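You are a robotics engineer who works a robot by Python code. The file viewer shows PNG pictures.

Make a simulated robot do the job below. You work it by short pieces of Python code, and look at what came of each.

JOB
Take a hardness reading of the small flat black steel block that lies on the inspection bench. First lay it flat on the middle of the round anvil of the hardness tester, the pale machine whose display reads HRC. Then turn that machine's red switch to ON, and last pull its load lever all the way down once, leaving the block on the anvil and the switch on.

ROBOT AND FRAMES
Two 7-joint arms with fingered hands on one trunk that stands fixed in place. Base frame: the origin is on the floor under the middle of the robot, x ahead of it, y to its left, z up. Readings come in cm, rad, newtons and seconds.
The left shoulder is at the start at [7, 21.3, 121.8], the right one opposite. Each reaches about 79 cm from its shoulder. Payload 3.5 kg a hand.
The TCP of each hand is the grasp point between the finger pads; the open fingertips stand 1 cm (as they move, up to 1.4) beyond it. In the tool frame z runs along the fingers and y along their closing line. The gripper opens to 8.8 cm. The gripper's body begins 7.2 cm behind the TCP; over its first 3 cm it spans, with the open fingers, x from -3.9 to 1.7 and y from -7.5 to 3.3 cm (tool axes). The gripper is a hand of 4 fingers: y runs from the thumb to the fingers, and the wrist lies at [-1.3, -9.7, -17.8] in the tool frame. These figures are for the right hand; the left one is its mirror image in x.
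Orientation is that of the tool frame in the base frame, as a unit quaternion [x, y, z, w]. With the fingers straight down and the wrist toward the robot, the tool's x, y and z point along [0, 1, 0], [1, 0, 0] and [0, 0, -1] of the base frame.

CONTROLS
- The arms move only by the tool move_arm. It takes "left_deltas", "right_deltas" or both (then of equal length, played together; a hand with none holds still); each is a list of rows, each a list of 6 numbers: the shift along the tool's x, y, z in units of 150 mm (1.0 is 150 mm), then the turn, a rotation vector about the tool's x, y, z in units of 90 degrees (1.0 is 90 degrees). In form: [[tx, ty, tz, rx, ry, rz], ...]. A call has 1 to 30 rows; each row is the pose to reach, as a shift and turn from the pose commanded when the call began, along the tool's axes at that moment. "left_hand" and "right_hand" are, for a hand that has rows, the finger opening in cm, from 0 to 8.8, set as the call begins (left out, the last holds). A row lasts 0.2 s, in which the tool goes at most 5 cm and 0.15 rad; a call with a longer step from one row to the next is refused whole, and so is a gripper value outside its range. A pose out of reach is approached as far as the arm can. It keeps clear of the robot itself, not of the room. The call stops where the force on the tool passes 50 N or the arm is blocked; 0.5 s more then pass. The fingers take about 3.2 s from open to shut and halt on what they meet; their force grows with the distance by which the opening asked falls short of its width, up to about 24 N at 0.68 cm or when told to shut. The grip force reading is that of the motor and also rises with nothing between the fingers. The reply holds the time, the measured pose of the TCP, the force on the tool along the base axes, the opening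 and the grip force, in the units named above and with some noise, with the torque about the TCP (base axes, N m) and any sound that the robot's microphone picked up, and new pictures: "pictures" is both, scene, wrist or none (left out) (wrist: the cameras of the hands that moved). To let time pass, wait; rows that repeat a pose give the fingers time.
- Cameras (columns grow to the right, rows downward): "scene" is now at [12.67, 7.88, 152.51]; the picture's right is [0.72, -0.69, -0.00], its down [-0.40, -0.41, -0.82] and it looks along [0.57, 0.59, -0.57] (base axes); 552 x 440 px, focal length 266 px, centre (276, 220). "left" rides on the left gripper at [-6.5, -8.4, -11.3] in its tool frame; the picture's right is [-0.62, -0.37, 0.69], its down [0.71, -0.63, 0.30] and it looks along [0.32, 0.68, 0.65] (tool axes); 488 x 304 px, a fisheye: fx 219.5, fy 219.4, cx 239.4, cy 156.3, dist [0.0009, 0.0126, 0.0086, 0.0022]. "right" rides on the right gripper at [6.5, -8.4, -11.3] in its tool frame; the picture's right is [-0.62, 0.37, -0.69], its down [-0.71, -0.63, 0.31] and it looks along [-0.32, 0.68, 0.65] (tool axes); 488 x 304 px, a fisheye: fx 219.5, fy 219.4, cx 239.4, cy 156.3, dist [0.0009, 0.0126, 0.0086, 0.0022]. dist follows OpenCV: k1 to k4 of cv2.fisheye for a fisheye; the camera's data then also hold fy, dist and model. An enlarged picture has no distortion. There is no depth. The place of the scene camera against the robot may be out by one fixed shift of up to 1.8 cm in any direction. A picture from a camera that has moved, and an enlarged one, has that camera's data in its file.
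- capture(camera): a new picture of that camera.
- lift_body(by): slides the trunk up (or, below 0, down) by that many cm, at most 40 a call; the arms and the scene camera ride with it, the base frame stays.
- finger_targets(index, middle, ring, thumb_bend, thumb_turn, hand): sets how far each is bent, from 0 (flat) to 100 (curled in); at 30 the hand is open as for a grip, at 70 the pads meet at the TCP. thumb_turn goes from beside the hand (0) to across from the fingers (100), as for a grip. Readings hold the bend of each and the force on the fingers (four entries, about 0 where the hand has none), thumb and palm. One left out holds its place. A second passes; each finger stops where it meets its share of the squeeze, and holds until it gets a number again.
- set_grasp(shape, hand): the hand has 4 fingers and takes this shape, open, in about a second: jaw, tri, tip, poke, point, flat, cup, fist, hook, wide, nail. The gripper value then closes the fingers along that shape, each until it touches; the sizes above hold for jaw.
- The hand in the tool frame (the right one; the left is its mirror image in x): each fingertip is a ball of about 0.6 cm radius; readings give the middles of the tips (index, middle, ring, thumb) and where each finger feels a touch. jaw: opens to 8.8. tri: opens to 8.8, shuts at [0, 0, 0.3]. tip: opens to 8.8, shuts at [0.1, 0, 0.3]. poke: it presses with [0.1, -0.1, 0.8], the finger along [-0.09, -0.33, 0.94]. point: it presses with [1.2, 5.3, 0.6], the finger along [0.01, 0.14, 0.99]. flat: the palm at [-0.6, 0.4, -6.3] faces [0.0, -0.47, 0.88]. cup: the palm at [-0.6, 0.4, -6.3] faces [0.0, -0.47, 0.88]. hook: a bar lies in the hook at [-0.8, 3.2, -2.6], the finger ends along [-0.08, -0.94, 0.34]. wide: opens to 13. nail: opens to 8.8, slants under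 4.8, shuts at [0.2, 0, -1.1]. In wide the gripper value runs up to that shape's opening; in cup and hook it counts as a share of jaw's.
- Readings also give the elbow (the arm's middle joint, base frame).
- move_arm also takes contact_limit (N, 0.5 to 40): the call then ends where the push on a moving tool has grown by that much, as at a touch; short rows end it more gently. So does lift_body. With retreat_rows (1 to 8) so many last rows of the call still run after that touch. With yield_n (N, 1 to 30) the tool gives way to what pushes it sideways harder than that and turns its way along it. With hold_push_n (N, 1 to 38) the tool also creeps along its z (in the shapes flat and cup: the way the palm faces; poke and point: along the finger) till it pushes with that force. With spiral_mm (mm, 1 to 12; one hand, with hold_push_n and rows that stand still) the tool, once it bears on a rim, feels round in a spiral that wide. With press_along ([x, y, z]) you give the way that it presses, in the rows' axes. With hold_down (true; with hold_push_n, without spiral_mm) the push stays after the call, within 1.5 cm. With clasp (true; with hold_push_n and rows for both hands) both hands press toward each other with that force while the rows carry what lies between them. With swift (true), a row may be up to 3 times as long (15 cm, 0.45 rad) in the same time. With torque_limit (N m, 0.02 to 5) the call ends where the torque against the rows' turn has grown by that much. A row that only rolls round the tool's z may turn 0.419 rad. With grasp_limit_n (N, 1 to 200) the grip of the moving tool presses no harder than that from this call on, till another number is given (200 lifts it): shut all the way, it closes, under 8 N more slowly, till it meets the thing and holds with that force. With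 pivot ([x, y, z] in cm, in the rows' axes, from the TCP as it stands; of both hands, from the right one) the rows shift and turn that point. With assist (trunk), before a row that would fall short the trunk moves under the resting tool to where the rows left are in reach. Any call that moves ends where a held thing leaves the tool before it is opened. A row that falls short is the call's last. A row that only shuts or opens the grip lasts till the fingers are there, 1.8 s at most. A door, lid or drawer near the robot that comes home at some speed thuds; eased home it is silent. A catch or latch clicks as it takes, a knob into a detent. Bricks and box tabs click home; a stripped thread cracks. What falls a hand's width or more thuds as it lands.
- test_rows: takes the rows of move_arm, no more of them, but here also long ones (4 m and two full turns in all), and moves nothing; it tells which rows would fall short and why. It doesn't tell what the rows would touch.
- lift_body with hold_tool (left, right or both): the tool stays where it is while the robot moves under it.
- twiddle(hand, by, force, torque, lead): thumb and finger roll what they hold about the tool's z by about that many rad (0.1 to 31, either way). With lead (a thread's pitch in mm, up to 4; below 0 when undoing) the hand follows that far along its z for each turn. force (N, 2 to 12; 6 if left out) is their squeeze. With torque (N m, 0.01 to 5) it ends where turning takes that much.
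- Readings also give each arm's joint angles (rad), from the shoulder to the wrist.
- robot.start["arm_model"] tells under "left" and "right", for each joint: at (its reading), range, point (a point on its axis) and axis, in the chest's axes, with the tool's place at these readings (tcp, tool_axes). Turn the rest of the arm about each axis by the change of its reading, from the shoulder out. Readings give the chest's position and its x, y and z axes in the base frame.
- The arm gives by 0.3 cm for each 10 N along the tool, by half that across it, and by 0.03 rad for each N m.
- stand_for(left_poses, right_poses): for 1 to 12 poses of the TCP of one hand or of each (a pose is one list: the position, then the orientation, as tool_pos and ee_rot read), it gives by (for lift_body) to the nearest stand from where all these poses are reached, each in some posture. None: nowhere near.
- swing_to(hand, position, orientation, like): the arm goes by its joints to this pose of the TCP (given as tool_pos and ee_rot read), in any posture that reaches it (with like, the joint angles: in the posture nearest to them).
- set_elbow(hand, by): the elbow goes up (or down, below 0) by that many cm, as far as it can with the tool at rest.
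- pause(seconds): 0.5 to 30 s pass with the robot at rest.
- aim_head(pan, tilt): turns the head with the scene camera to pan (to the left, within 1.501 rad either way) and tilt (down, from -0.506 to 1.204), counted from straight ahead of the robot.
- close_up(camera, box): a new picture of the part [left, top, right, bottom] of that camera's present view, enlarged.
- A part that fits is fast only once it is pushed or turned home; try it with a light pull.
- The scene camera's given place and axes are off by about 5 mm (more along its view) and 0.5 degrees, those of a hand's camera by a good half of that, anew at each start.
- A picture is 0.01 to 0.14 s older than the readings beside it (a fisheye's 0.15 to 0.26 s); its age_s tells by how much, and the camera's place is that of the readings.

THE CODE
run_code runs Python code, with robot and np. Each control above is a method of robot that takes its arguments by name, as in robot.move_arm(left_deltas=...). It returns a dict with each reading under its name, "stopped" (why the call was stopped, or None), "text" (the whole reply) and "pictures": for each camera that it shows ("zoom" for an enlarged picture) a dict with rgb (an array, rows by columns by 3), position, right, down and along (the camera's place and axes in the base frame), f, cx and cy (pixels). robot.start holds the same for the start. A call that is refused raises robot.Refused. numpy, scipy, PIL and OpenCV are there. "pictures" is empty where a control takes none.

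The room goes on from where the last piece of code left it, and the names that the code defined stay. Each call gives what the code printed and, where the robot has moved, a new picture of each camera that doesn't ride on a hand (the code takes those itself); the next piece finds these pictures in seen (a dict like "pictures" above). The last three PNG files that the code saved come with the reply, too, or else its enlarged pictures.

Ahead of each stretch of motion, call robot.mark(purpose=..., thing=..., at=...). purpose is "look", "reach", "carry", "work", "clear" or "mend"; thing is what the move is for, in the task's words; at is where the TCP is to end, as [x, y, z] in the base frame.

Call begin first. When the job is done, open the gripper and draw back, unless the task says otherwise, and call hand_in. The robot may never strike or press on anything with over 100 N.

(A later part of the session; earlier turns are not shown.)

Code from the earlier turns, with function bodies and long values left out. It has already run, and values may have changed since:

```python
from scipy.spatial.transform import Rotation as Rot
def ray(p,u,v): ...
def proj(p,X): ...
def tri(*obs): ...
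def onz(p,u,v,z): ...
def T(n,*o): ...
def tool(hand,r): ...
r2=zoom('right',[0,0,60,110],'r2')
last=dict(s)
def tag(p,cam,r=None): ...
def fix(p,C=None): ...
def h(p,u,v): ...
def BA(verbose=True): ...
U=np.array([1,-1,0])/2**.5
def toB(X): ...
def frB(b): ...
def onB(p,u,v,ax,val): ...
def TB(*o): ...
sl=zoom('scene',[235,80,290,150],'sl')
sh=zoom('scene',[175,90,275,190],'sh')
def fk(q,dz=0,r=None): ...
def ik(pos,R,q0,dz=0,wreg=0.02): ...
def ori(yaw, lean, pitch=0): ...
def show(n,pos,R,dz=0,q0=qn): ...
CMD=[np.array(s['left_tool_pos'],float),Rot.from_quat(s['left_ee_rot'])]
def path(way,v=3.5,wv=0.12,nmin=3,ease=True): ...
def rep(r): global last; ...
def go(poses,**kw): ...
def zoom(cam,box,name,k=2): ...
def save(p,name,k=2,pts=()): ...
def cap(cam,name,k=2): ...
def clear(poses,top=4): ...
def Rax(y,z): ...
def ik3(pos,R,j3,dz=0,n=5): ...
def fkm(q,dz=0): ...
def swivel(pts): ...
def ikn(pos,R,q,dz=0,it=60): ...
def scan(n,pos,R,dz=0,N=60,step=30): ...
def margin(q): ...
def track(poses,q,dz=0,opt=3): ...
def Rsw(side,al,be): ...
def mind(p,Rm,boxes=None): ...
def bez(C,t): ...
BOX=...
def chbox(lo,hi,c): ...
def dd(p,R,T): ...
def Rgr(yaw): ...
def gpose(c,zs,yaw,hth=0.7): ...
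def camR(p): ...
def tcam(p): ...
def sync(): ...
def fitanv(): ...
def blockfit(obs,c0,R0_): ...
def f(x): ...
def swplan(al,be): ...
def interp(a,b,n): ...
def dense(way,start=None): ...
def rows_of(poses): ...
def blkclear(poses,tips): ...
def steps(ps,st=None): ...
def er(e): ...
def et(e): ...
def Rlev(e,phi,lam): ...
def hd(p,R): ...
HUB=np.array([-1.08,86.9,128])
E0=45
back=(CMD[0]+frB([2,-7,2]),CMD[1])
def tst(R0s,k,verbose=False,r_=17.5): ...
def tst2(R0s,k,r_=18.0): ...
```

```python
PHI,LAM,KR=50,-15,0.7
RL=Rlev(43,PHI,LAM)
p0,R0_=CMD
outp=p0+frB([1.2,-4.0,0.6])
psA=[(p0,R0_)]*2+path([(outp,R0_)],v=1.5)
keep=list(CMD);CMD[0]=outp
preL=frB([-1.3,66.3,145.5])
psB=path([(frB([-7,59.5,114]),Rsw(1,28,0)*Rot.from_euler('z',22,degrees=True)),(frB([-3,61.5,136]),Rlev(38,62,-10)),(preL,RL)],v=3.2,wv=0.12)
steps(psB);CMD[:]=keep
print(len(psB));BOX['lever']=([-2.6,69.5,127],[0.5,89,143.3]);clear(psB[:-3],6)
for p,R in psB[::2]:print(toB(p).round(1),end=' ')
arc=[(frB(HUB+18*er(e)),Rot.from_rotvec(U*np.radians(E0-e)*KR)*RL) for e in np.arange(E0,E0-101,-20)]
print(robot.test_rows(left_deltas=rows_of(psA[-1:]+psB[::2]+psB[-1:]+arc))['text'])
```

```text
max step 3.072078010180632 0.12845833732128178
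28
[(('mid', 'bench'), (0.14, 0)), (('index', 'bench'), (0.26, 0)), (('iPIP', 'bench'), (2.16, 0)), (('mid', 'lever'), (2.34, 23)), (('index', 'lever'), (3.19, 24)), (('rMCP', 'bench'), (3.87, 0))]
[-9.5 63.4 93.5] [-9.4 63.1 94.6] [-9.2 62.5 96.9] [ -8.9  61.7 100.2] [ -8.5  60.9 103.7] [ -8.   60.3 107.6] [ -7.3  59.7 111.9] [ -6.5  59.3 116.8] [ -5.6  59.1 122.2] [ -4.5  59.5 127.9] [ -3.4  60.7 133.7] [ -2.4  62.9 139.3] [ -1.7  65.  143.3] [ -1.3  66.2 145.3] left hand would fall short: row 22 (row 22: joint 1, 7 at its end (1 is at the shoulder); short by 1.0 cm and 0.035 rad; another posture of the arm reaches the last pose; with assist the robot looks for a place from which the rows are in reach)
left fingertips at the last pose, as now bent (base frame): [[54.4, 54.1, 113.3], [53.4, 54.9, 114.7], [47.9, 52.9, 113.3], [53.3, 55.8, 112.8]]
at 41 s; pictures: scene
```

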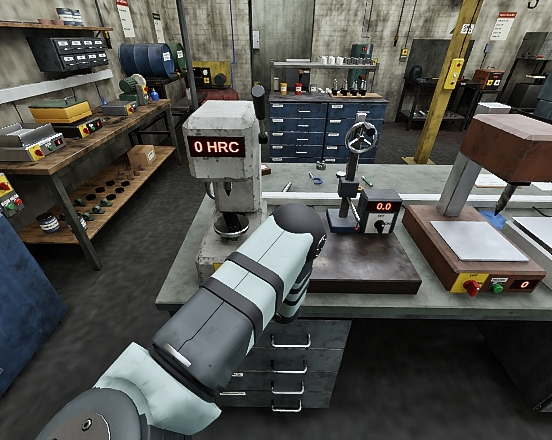

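```python
robot.mark(purpose='clear',thing="hardness tester's red switch",at=[float(a) for a in outp])
r=go(psA[1:],left_hand=3.0,grasp_limit_n=200)
if r['stopped'] is None:
    robot.mark(purpose='reach',thing='load lever',at=[float(a) for a in frB(HUB+18*er(E0))])
    r=go(psB,left_hand=6.0,pictures='wrist')
L12=sync()
save(L12,'L12',2,[frB(HUB+k*er(45)) for k in(0,10,20)])
ll12=zoom('left',[190,110,370,290],'ll12')
ss12=zoom('scene',[190,200,280,300],'ss12')
```

```text
t 43.6 stopped None 
 tcpB [-9.532 63.371 93.63 ] F_B [0.849 0.141 0.2  ] T_B [ 0.014  0.    -0.02 ] width 2.93 grip 0.1 
 ff [0.0, 0.0, 0.0, 0.0, 0.1, 0.0] bend [56.0, 56.0, 95.0, 57.0, 100.0] tips [[-0.85, 2.08, 0.46], [0.67, 2.15, 0.32], [2.1, -0.59, -4.66], [0.07, -2.16, 0.28]] 
 q [1.873, 0.126, -0.12, 1.977, 0.934, 0.396, -1.733] elbowB [  7.262  43.084 127.85 ] chest [0.35, 0.08, 122.0]
  left joints allow a turn about the tool's z of [1.571, -0.698]
 err [-0.049 -0.018  0.25 ] 0.53
t 49.7 stopped None 
 tcpB [ -1.018  66.284 145.59 ] F_B [-0.212  0.636  0.5  ] T_B [-0.007 -0.049  0.03 ] width 6.15 grip 0.2 
 ff [0.0, 0.1, 0.0, 0.0, 0.0, 0.0] bend [42.0, 43.0, 95.0, 42.0, 99.0] tips [[-0.78, 3.62, 0.39], [0.76, 3.62, 0.4], [2.1, -0.59, -4.66], [0.02, -3.63, 0.28]] 
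 q [2.971, 0.051, -1.218, 1.325, -1.175, -0.293, -0.213] elbowB [ -8.662  27.132 150.54 ] chest [0.24, 0.25, 121.9]
  left joints allow a turn about the tool's z of [0.524, -0.873]
 err [ 0.282 -0.016  0.09 ] 0.43
 cam tcp B [ -1.002  66.225 145.451] minus cmd [ 0.298 -0.075 -0.049]
at 50 s; pictures: scene, L12.png, ll12.png, ss12.png
```

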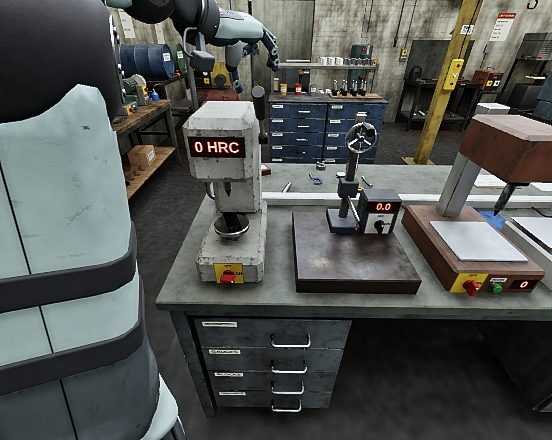

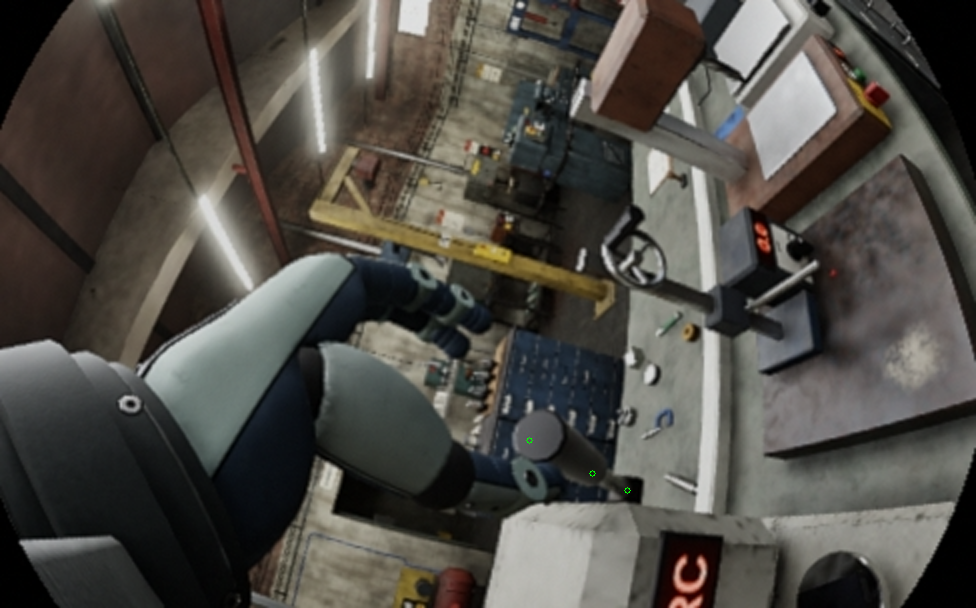

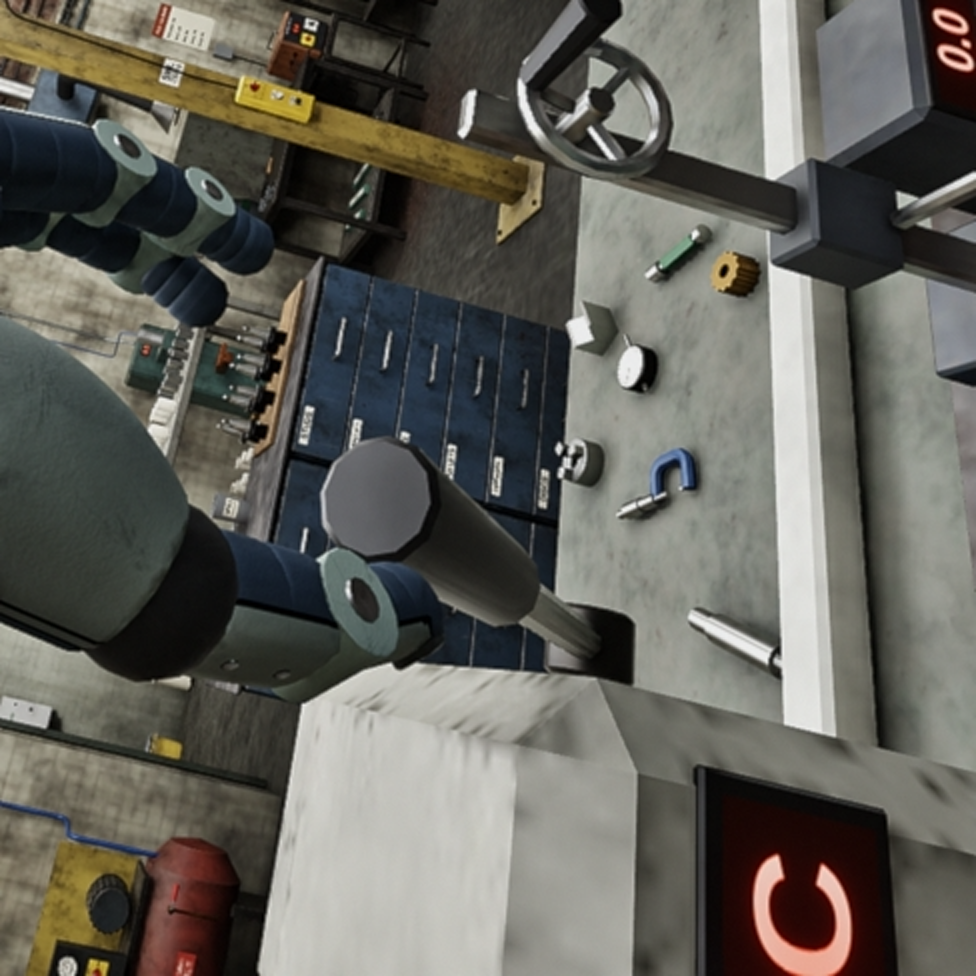

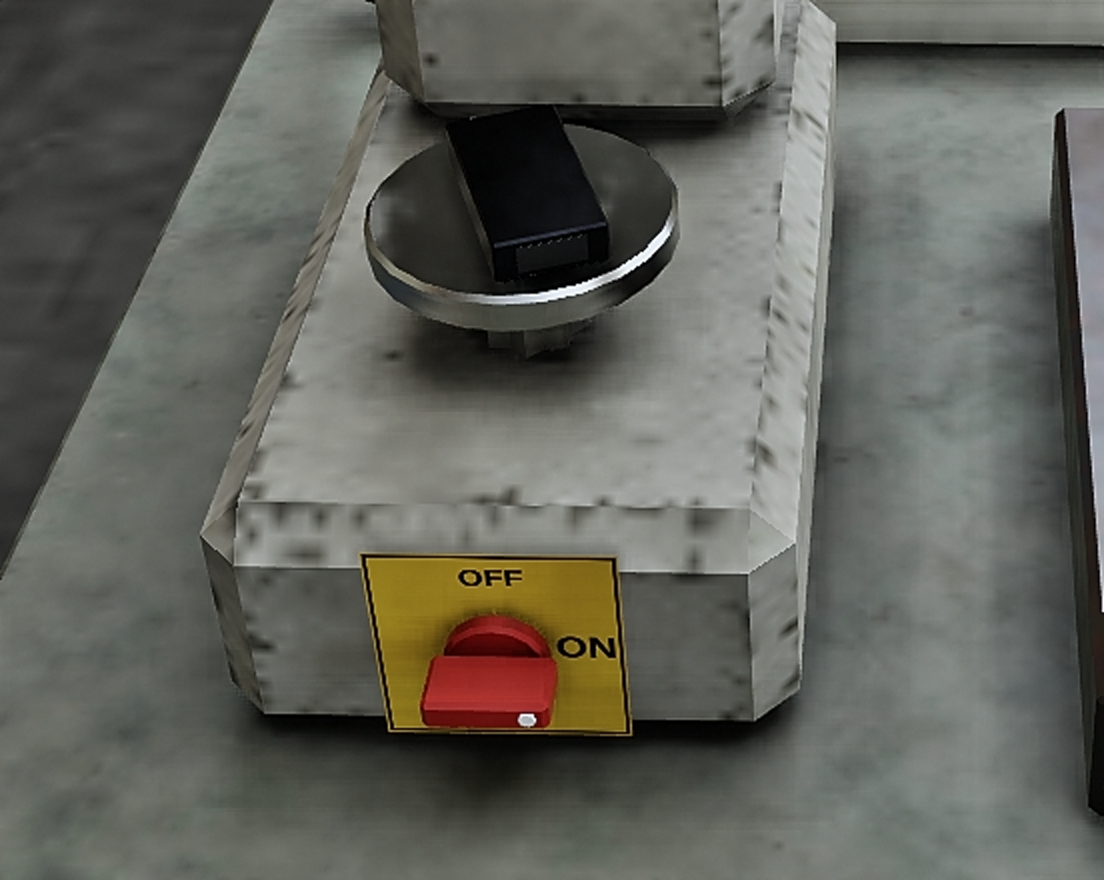

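```python
ll13=zoom('left',[248,190,332,274],'ll13')
sl13=zoom('scene',[215,35,305,150],'sl13')
print('cam',toB(fix(L12)['position']))
print('cap',TB(h(sl,496,145),h(ll12,380,498)))
print('hub',TB(h(sl,563,735),h(ll12,591,645)))
print('hubR',TB(h(sl,620,733),h(ll12,593,610),(r2,38,25)))
print('head corners',TB(h(sh,702,349),h(ll12,637,771)),TB(h(sh,790,329),h(ll12,599,680)),TB(h(sh,707,247),h(ll12,515,743)))
for uu in(-1.3,-1.1,-0.9):print(uu,onB(*h(ll12,380,498),0,uu),onB(*h(ll12,591,645),0,uu))
```

```text
cam [ -5.138  50.928 148.289]
cap (array([ -0.973,  71.314, 142.048]), [0.07, 0.07])
hub (array([ -1.114,  87.316, 127.814]), [0.01, 0.01])
hubR (array([  0.148,  87.021, 127.957]), [0.03, 0.02, 0.03])
head corners (array([ -5.037,  74.309, 133.797]), [0.04, 0.04]) (array([ -3.052,  76.462, 133.698]), [0.1, 0.1]) (array([ -5.096,  76.848, 135.684]), [0.03, 0.03])
-1.3 [ -1.3    69.844 142.443] [ -1.3    85.694 128.72 ]
-1.1 [ -1.1    70.83  142.138] [ -1.1    87.506 127.7  ]
-0.9 [ -0.9    71.815 141.833] [ -0.9    89.318 126.681]
at 50 s; pictures: ll13.png, sl13.png
```

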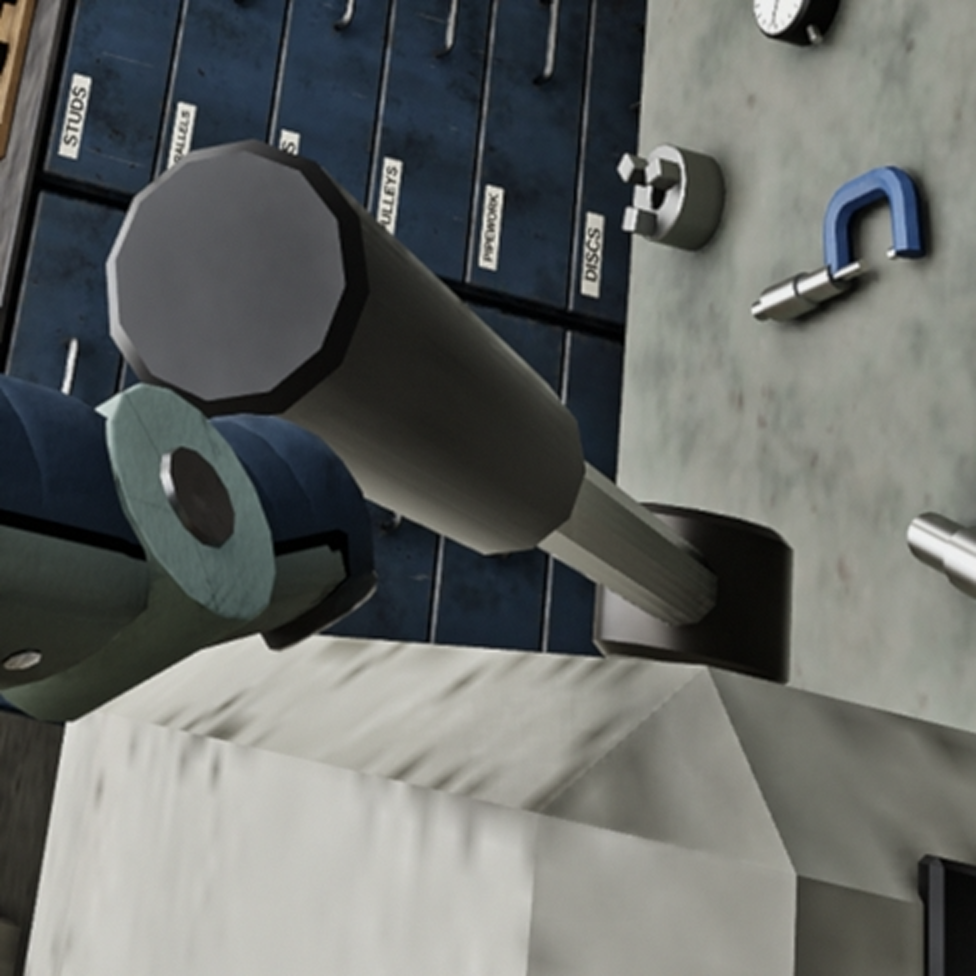

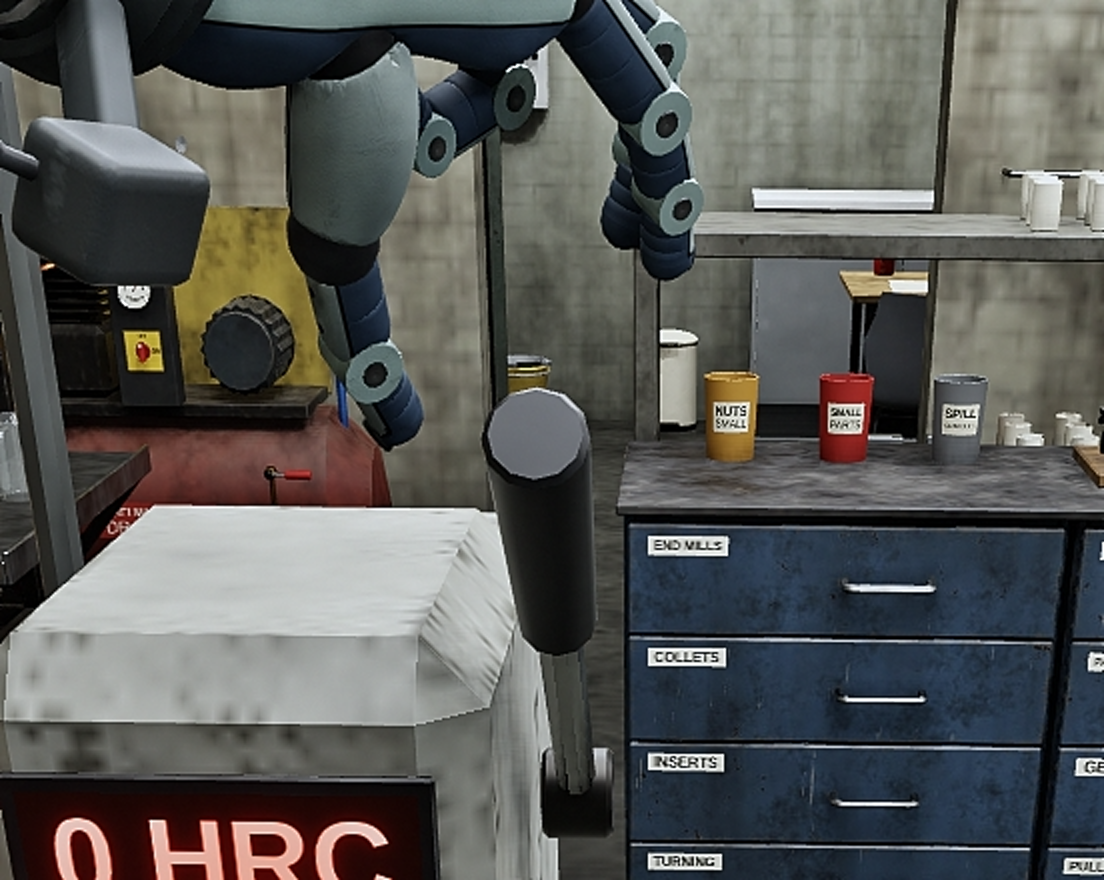

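```python
HUB=np.array([-1.03,87.2,127.85]);E0=41.6;RG=18.9
GL=frB(HUB+RG*er(E0));RL=Rlev(41,PHI,LAM)
ps=path([(frB(HUB+23*er(E0)),RL),(GL,RL)],v=1.5)
arc=[(frB(HUB+RG*er(e)),Rot.from_rotvec(U*np.radians(E0-e)*KR)*RL) for e in np.arange(E0,E0-101,-10)]
t=robot.test_rows(left_deltas=rows_of(ps+arc))['text'];print(len(ps),t)
t=robot.test_rows(left_deltas=rows_of(ps+arc[:9]))['text']
if t.startswith('every row'):
    r=go(ps,left_hand=5.0)
    if r['stopped'] is None:
        r=go([(GL,RL)],left_hand=1.6)
L14=sync()
ll14=zoom('left',[170,110,350,290],'ll14')
sl14=zoom('scene',[205,45,305,150],'sl14')
```

```text
8 left hand would fall short: row 19 (row 19: joint 1, 7 at its end (1 is at the shoulder); short by 2.0 cm and 0.07 rad; another posture of the arm reaches the last pose; with assist the robot looks for a place from which the rows are in reach)
left fingertips at the last pose, as now bent (base frame): [[55.9, 52.6, 113.4], [55.0, 53.1, 114.5], [49.0, 54.1, 111.8], [53.0, 58.4, 109.9]]
t 51.8 stopped None 
 tcpB [ -1.039  73.094 140.56 ] F_B [0.354 0.071 0.3  ] T_B [0.014 0.    0.01 ] width 5.05 grip 0.0 
 ff [0.0, 0.0, 0.0, 0.1, 0.1, 0.1] bend [47.0, 47.0, 95.0, 48.0, 100.0] tips [[-0.76, 3.09, 0.4], [0.72, 3.13, 0.29], [2.12, -0.59, -4.62], [-0.01, -3.09, 0.26]] 
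 q [2.794, 0.183, -1.236, 1.237, -1.155, -0.115, -0.274] elbowB [ -8.358  33.361 148.24 ] chest [0.26, 0.26, 121.91]
  left joints allow a turn about the tool's z of [0.524, -2.967]
 err [-0.009  0.027  0.162] 0.33
t 53.3 stopped None 
 tcpB [ -1.11   73.178 140.48 ] F_B [-2.475 -2.051 -0.9  ] T_B [-0.021 -0.007  0.07 ] width 1.9 grip 17.8 
 ff [9.8, 7.9, 0.0, 0.0, 21.5, 0.0] bend [62.0, 64.0, 99.0, 60.0, 100.0] tips [[-0.85, 1.56, 0.28], [0.79, 1.39, 0.17], [2.12, -0.63, -5.03], [-0.14, -1.75, 0.23]] 
 q [2.793, 0.183, -1.236, 1.237, -1.154, -0.117, -0.274] elbowB [ -8.358  33.361 148.24 ] chest [0.14, 0.13, 121.94]
  left_mean force [-1.42, 0.52, -0.33]
  left_touch [[-0.58, 1.15, 0.27], [0.4, 1.09, 0.75], None, [-0.12, -1.39, 0.17]]
  right_mean force [-0.26, -0.14, -0.03]
  left joints allow a turn about the tool's z of [0.524, -2.967]
 err [-0.08   0.112  0.082] 0.37
 cam tcp B [ -1.126  73.072 140.345] minus cmd [-0.096  0.006 -0.053]
at 53 s; pictures: scene, ll14.png, sl14.png
```

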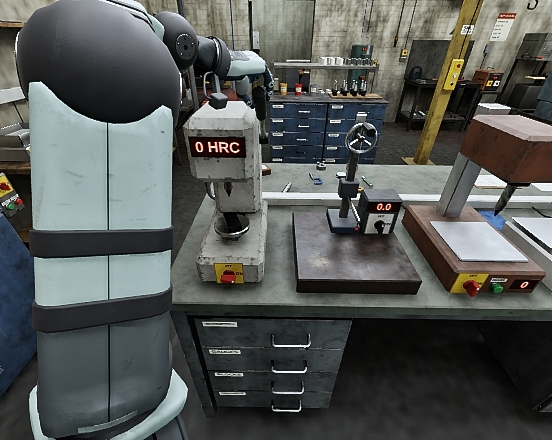

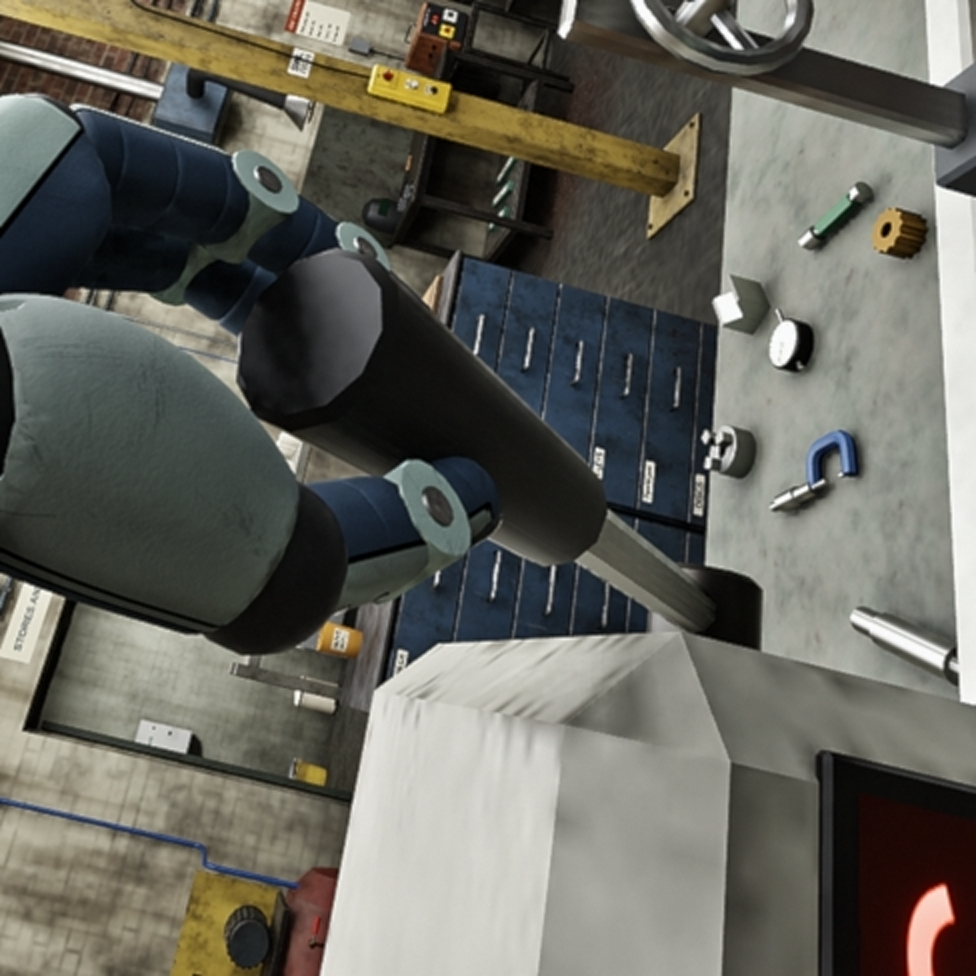

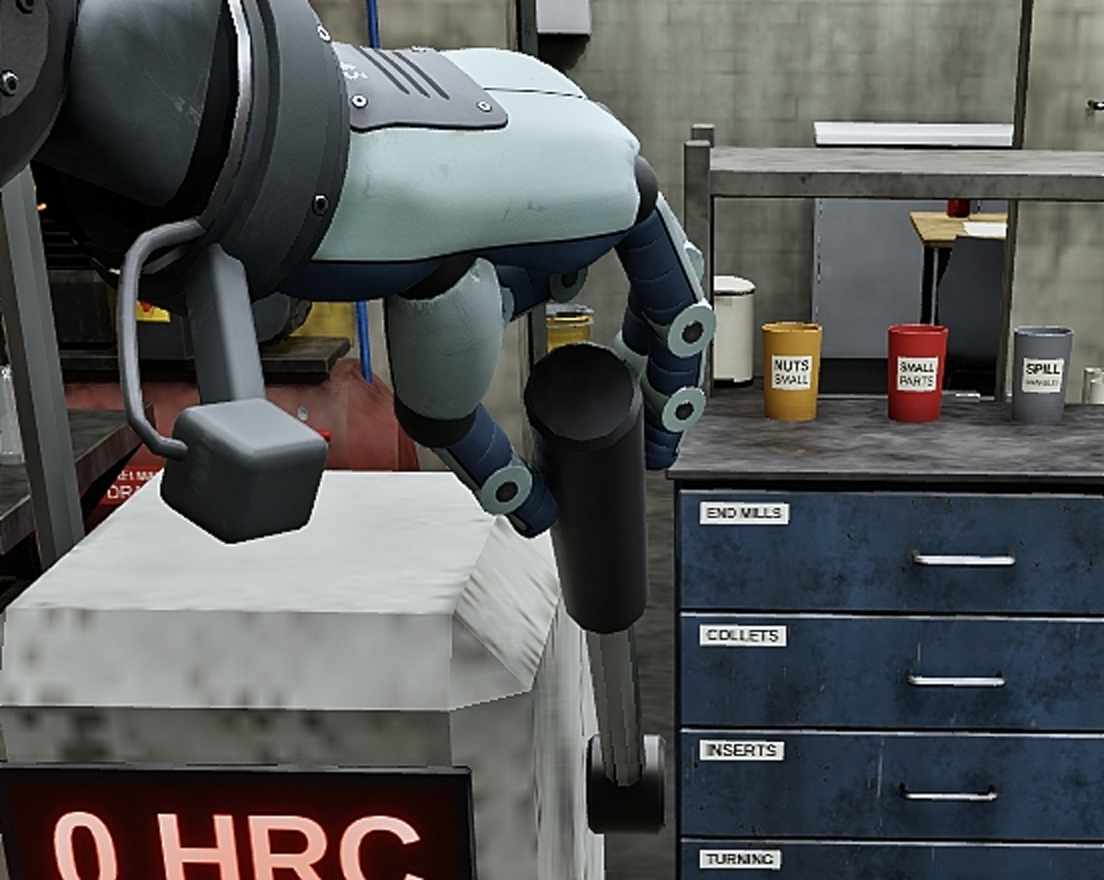

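```python
PL0,RL0=CMD[0].copy(),CMD[1];HB=frB(HUB)
def lev(d): return (HB+Rot.from_rotvec(U*np.radians(d)).apply(PL0-HB),Rot.from_rotvec(U*np.radians(d)*KR)*RL0)
def levstate():
    b=toB(CMD[0])-HUB;b0=toB(PL0)-HUB;e=np.degrees(np.arctan2(b[2],-b[1]));F=toB(last['left_ft_force'])
    d=np.degrees(np.arctan2(b0[2],-b0[1]))-e
    print(' pulled',round(d,1),'elev',round(e,1),'r',round(np.hypot(b[1],b[2]),2),'F tang',round(F@et(e),1),'rad',round(F@er(e),1),'side',round(F[0],1));return d
robot.mark(purpose='work',thing='load lever',at=[float(a) for a in lev(70)[0]])
r=go([lev(d) for d in(2,6,11,16,21,26,31,35)],contact_limit=20,pictures='wrist')
L15=sync();d=levstate()
ll15=zoom('left',[170,110,350,290],'ll15')
sl15=zoom('scene',[180,70,310,250],'sl15')
```

```text
t 58.2 stopped None 
 tcpB [ -1.188  68.476 130.57 ] F_B [-2.333  1.344  6.4  ] T_B [ 0.156 -0.042 -0.1  ] width 2.05 grip 16.1 
 ff [7.1, 10.5, 0.0, 0.0, 12.5, 0.0] bend [62.0, 62.0, 100.0, 60.0, 100.0] tips [[-0.7, 1.62, 0.28], [0.78, 1.58, 0.1], [2.18, -0.3, -5.52], [0.11, -1.65, 0.22]] 
 q [2.784, 0.126, -1.218, 2.051, -1.337, 0.552, -1.276] elbowB [ -6.703  32.117 148.67 ] chest [0.2, 0.17, 121.85]
  left_touch [[-0.39, 1.16, 0.3], [0.51, 1.23, 0.52], None, [0.1, -1.27, 0.2]]
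  left joints allow a turn about the tool's z of [3.142, -0.524]
 err [-0.062  0.016  0.588] 0.89
 cam tcp B [ -1.015  68.486 130.528] minus cmd [0.111 0.026 0.546]
 pulled 33.3 elev 8.1 r 18.9 F tang 6.5 rad -0.4 side -2.3
at 58 s; pictures: scene, ll15.png, sl15.png
```

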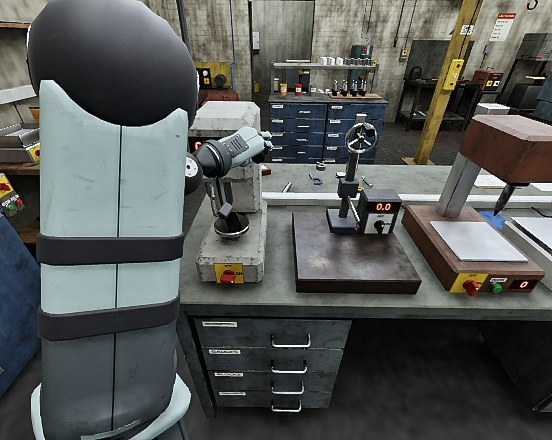

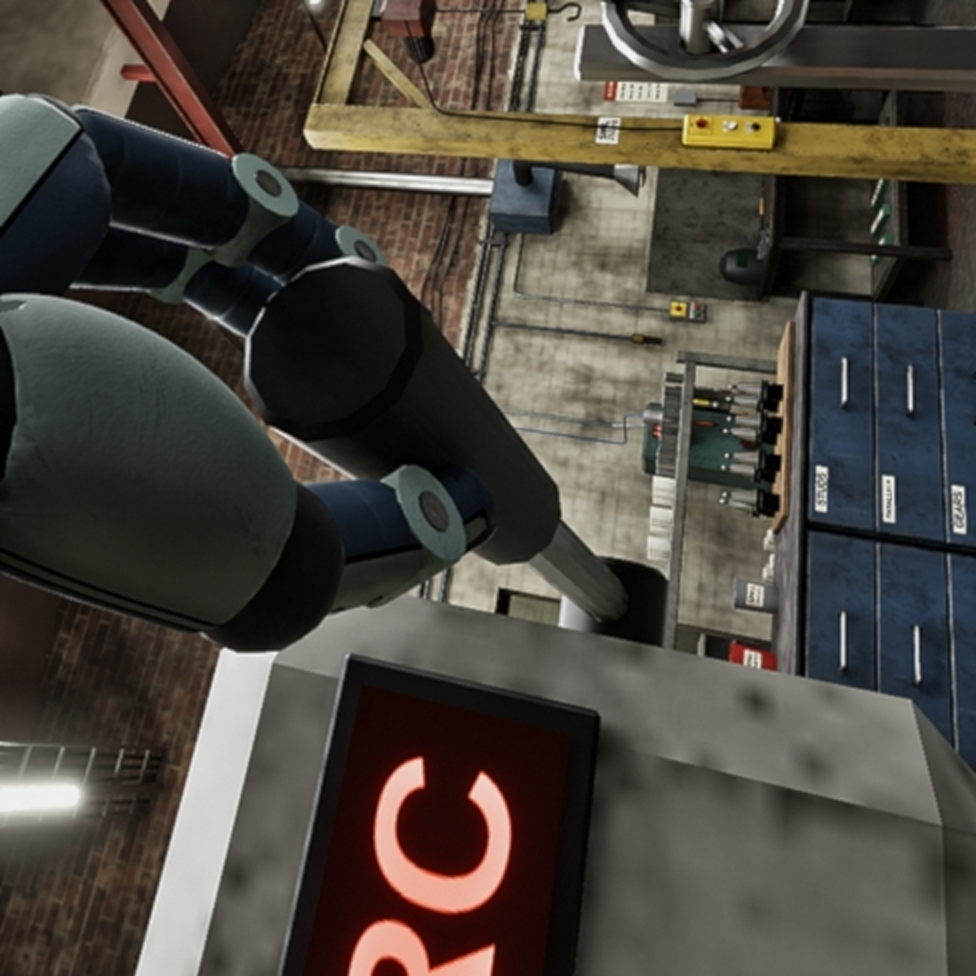

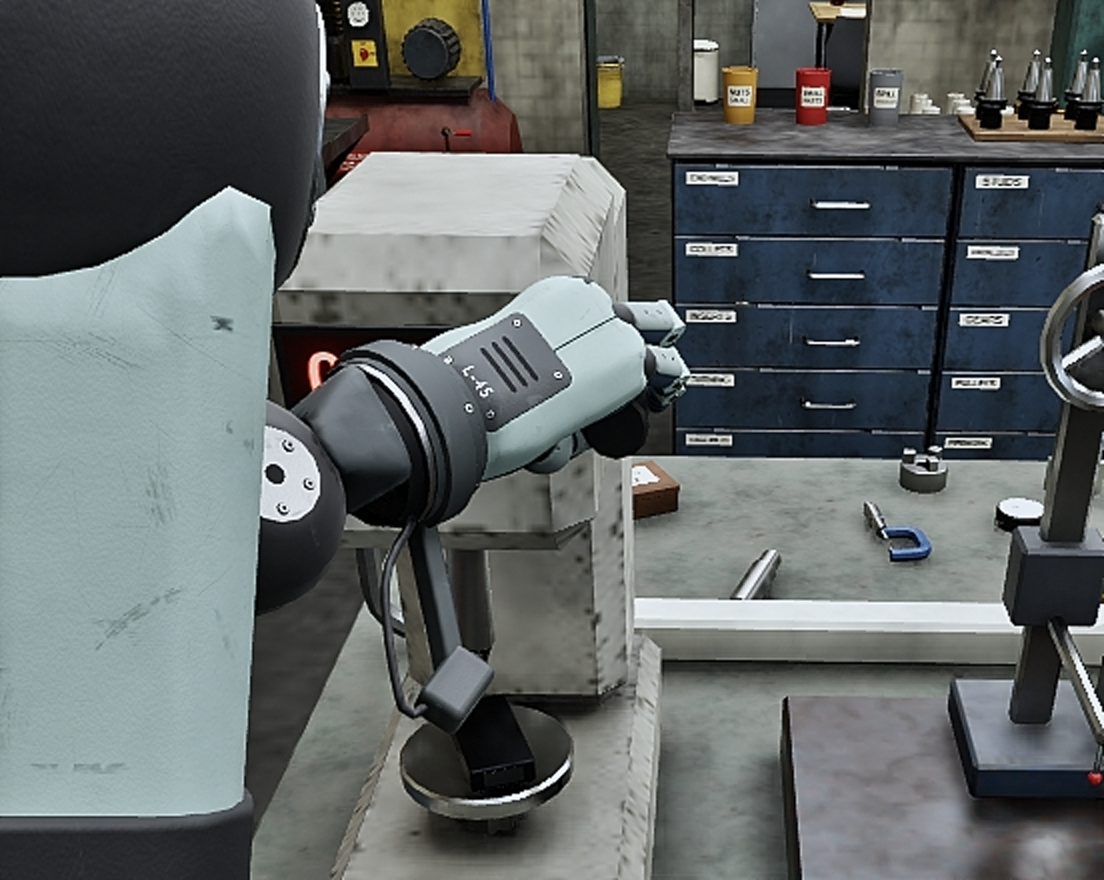

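```python
CMD[0],CMD[1]=lev(35)
def lev2(d):
    k=np.radians(min(d,35)*KR+max(0,d-35)*0.6)
    return (HB+Rot.from_rotvec(U*np.radians(d)).apply(PL0-HB),Rot.from_rotvec(U*k)*RL0)
ds=list(np.arange(38,93,3.0))
ps=[lev2(d) for d in ds]
t=robot.test_rows(left_deltas=rows_of(ps))['text'];print(t,[round(float(hd(*a)),1) for a in ps])
if t.startswith('every row'):
    r=go(ps,contact_limit=13,pictures='wrist')
    L16=sync();d=levstate()
    save(L16,'L16')
    ll16=zoom('left',[170,110,350,290],'ll16')
    sl16=zoom('scene',[180,70,310,250],'sl16')
```

```text
every row is in reach
left fingertips at the last pose, as now bent (base frame): [[53.8, 52.8, 113.9], [53.1, 53.4, 115.1], [47.2, 52.0, 114.4], [52.1, 55.2, 112.6]] [5.3, 5.2, 5.2, 5.1, 4.9, 4.7, 4.5, 4.3, 4.3, 4.4, 4.6, 4.8, 4.8, 4.8, 5.0, 5.1, 5.4, 5.1, 3.7]
t 63.9 stopped stopped in row 13 (left hand): the force on the tool changed by as much as was asked; the commanded pose now lies on the row's line, as far along as the tool got 
 tcpB [ -0.643  70.435 119.76 ] F_B [ 2.263 -4.384  5.5  ] T_B [-0.064  0.021 -0.13 ] width 1.49 grip 4.3 
 ff [0.0, 5.8, 7.8, 0.0, 0.0, 0.0] bend [66.0, 58.0, 100.0, 64.0, 100.0] tips [[-0.72, 1.1, 0.32], [0.61, 1.83, 0.38], [2.18, -0.3, -5.52], [-0.11, -0.89, 0.16]] 
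 q [2.798, 1.016, -0.737, 1.995, -1.48, 0.49, -2.522] elbowB [-23.943  43.218 134.19 ] chest [0.07, 0.07, 121.96]
  left_touch [None, [0.91, 1.52, 0.3], [1.79, 0.71, -3.23], None]
  left joints allow a turn about the tool's z of [2.269, -0.698]
  stopped in row 13 (left hand) the force on the tool changed by as much as was asked; the commanded pose now lies on the row's line, as far along as the tool got
 err [ 0.482 -4.771  6.465] 11.5
 cam tcp B [ -0.286  70.469 119.496] minus cmd [ 0.357  0.034 -0.264]
 pulled 68.0 elev -26.5 r 18.7 F tang 6.9 rad 1.5 side 2.3
at 64 s; pictures: scene, L16.png, ll16.png, sl16.png
```

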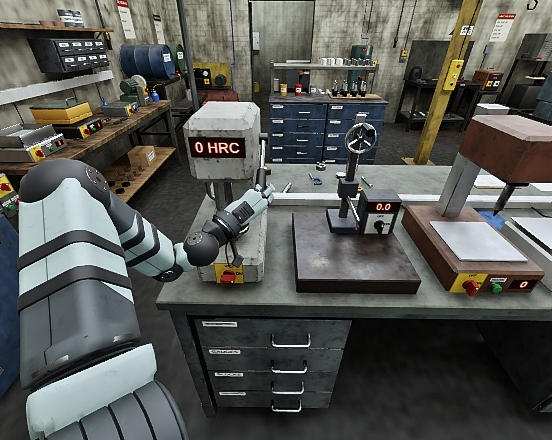

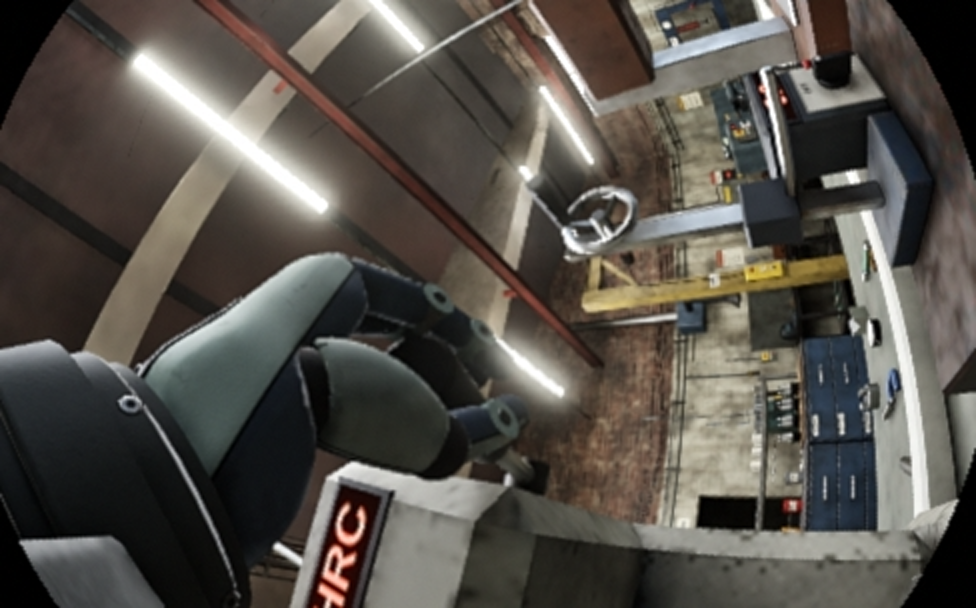

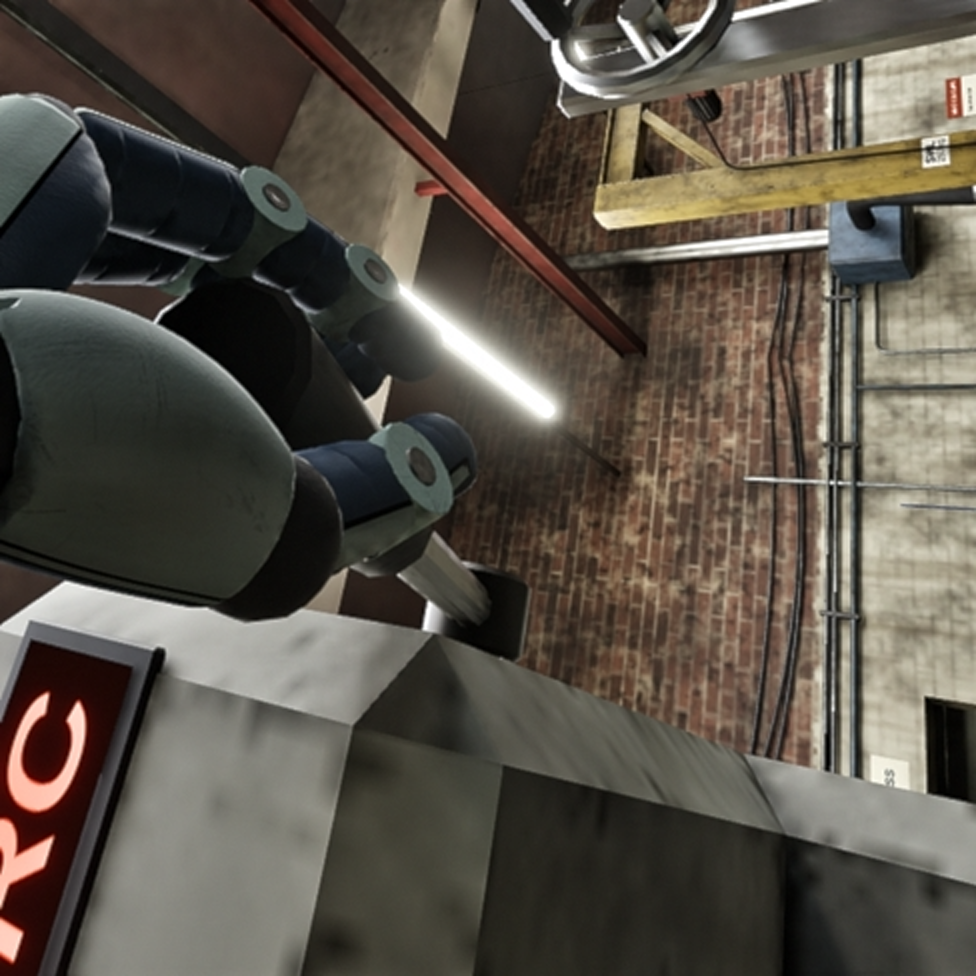

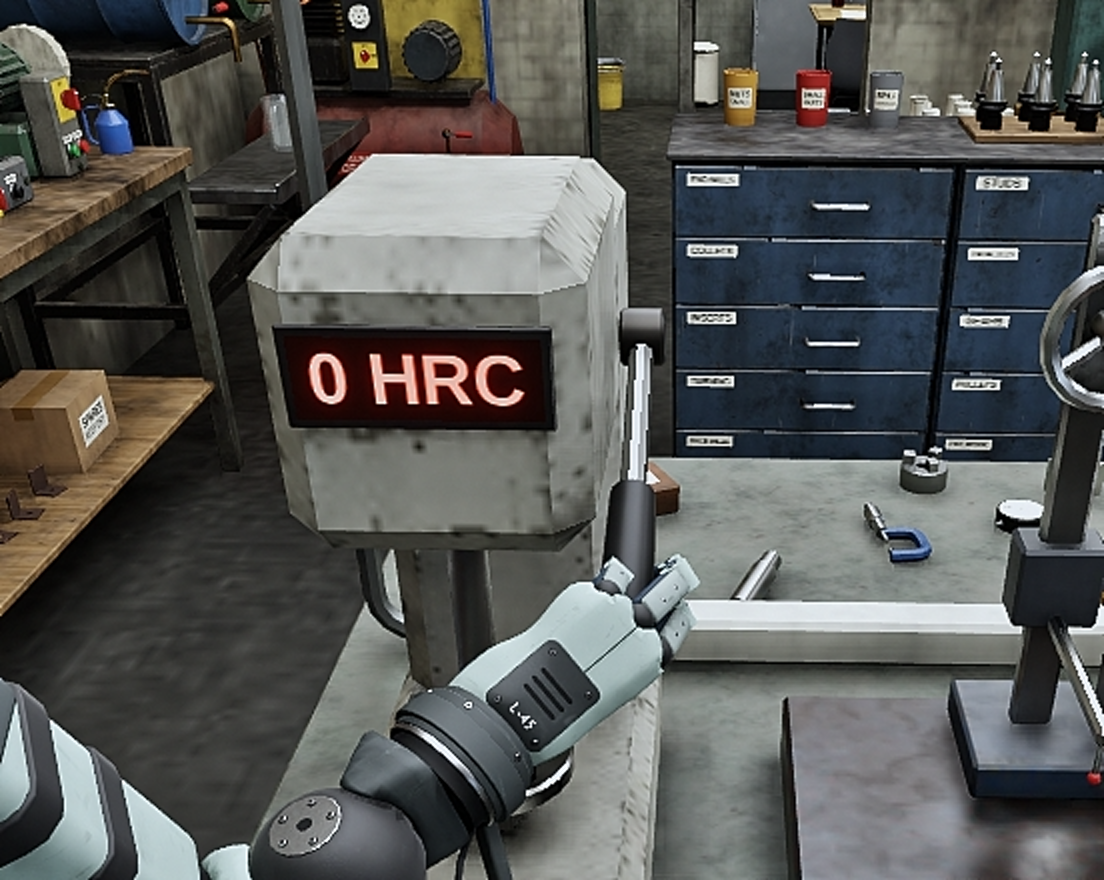

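```python
print(r['text'])
print('ind px',proj(fix(L16),frB([-10.95,80.8,105])),proj(fix(L16),frB([-10.95,80.8,112])),toB(L16['position']))
lz=zoom('left',[330,190,470,304],'lz')
def ang(b): b=b-HUB;return round(np.degrees(np.arctan2(b[2],-b[1])),1),round(np.hypot(b[1],b[2]),1)
sz=zoom('scene',[235,125,290,215],'sz')
print(ang(onB(*h(sl16,633,495),0,-1.1)))
save(sz,'sz',2,[frB(HUB+11.5*er(e)) for e in(-15,-20,-25,-30)])
save(ll16,'ll16',2,[frB(HUB+k*er(e)) for e in(-15,-20,-25,-30) for k in(0,11.5,21.4)])
```

```text
clock: 63.9
left_tool_pos: [49.35, 50.26, 119.76]
left_ee_rot: [0.59, 0.447, 0.672, 0.033]
left_ft_force: [-1.5, -4.7, 5.5]
left_wrist_torque: [-0.03, 0.06, -0.13]
left_width: 1.49
left_gripper_force: 4.3
left_shape: tri
left_bend: [66.0, 58.0, 100.0, 64.0, 100.0]
left_finger forces: [0.0, 5.8, 7.8, 0.0, 0.0, 0.0]
left_fingertips: [[-0.72, 1.1, 0.32], [0.61, 1.83, 0.38], [2.18, -0.3, -5.52], [-0.11, -0.89, 0.16]]
left_touch: [-, [0.91, 1.52, 0.3], [1.79, 0.71, -3.23], -]
left_joint angles: [2.798, 1.016, -0.737, 1.995, -1.48, 0.49, -2.522]
left_elbow: [13.63, 47.49, 134.19]
right_tool_pos: [42.92, 2.01, 148.45]
right_ee_rot: [0.707, 0.707, -0.001, 0.0]
right_ft_force: [0.5, 0.0, -0.6]
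right_wrist_torque: [-0.01, 0.03, 0.01]
right_width: 8.76
right_gripper_force: 0.2
right_shape: jaw
right_bend: [30.0, 30.0, 30.0, 30.0, 97.0]
right_finger forces: [0.0, 0.1, 0.0, 0.0, 0.0, 0.0]
right_fingertips: [[0.49, 4.86, 0.18], [-0.91, 5.02, 0.31], [-2.32, 4.97, -0.09], [-0.02, -5.02, 0.13]]
right_joint angles: [2.957, -0.264, 0.229, 0.712, -0.651, -1.567, 0.998]
right_elbow: [14.87, -12.81, 149.13]
left joints allow a turn about the tool's z of: [2.269, -0.698]
trunk travel left (down, up): [-78.2, 5.8]
chest position: [0.07, 0.07, 121.96]
chest axes: [[1.0, 0.0003, -0.0009], [-0.0003, 1.0, -0.0002], [0.0009, 0.0002, 1.0]]
head pan, tilt: [0.803, 0.607]
stopped in row 13 (left hand): the force on the tool changed by as much as was asked; the commanded pose now lies on the row's line, as far along as the tool got
ind px [433.727 355.037] [352.861 342.893] [ -4.766  58.86  110.24 ]
(np.float64(-28.5), np.float64(11.1))
at 64 s; pictures: lz.png, sz.png, ll16.png
```

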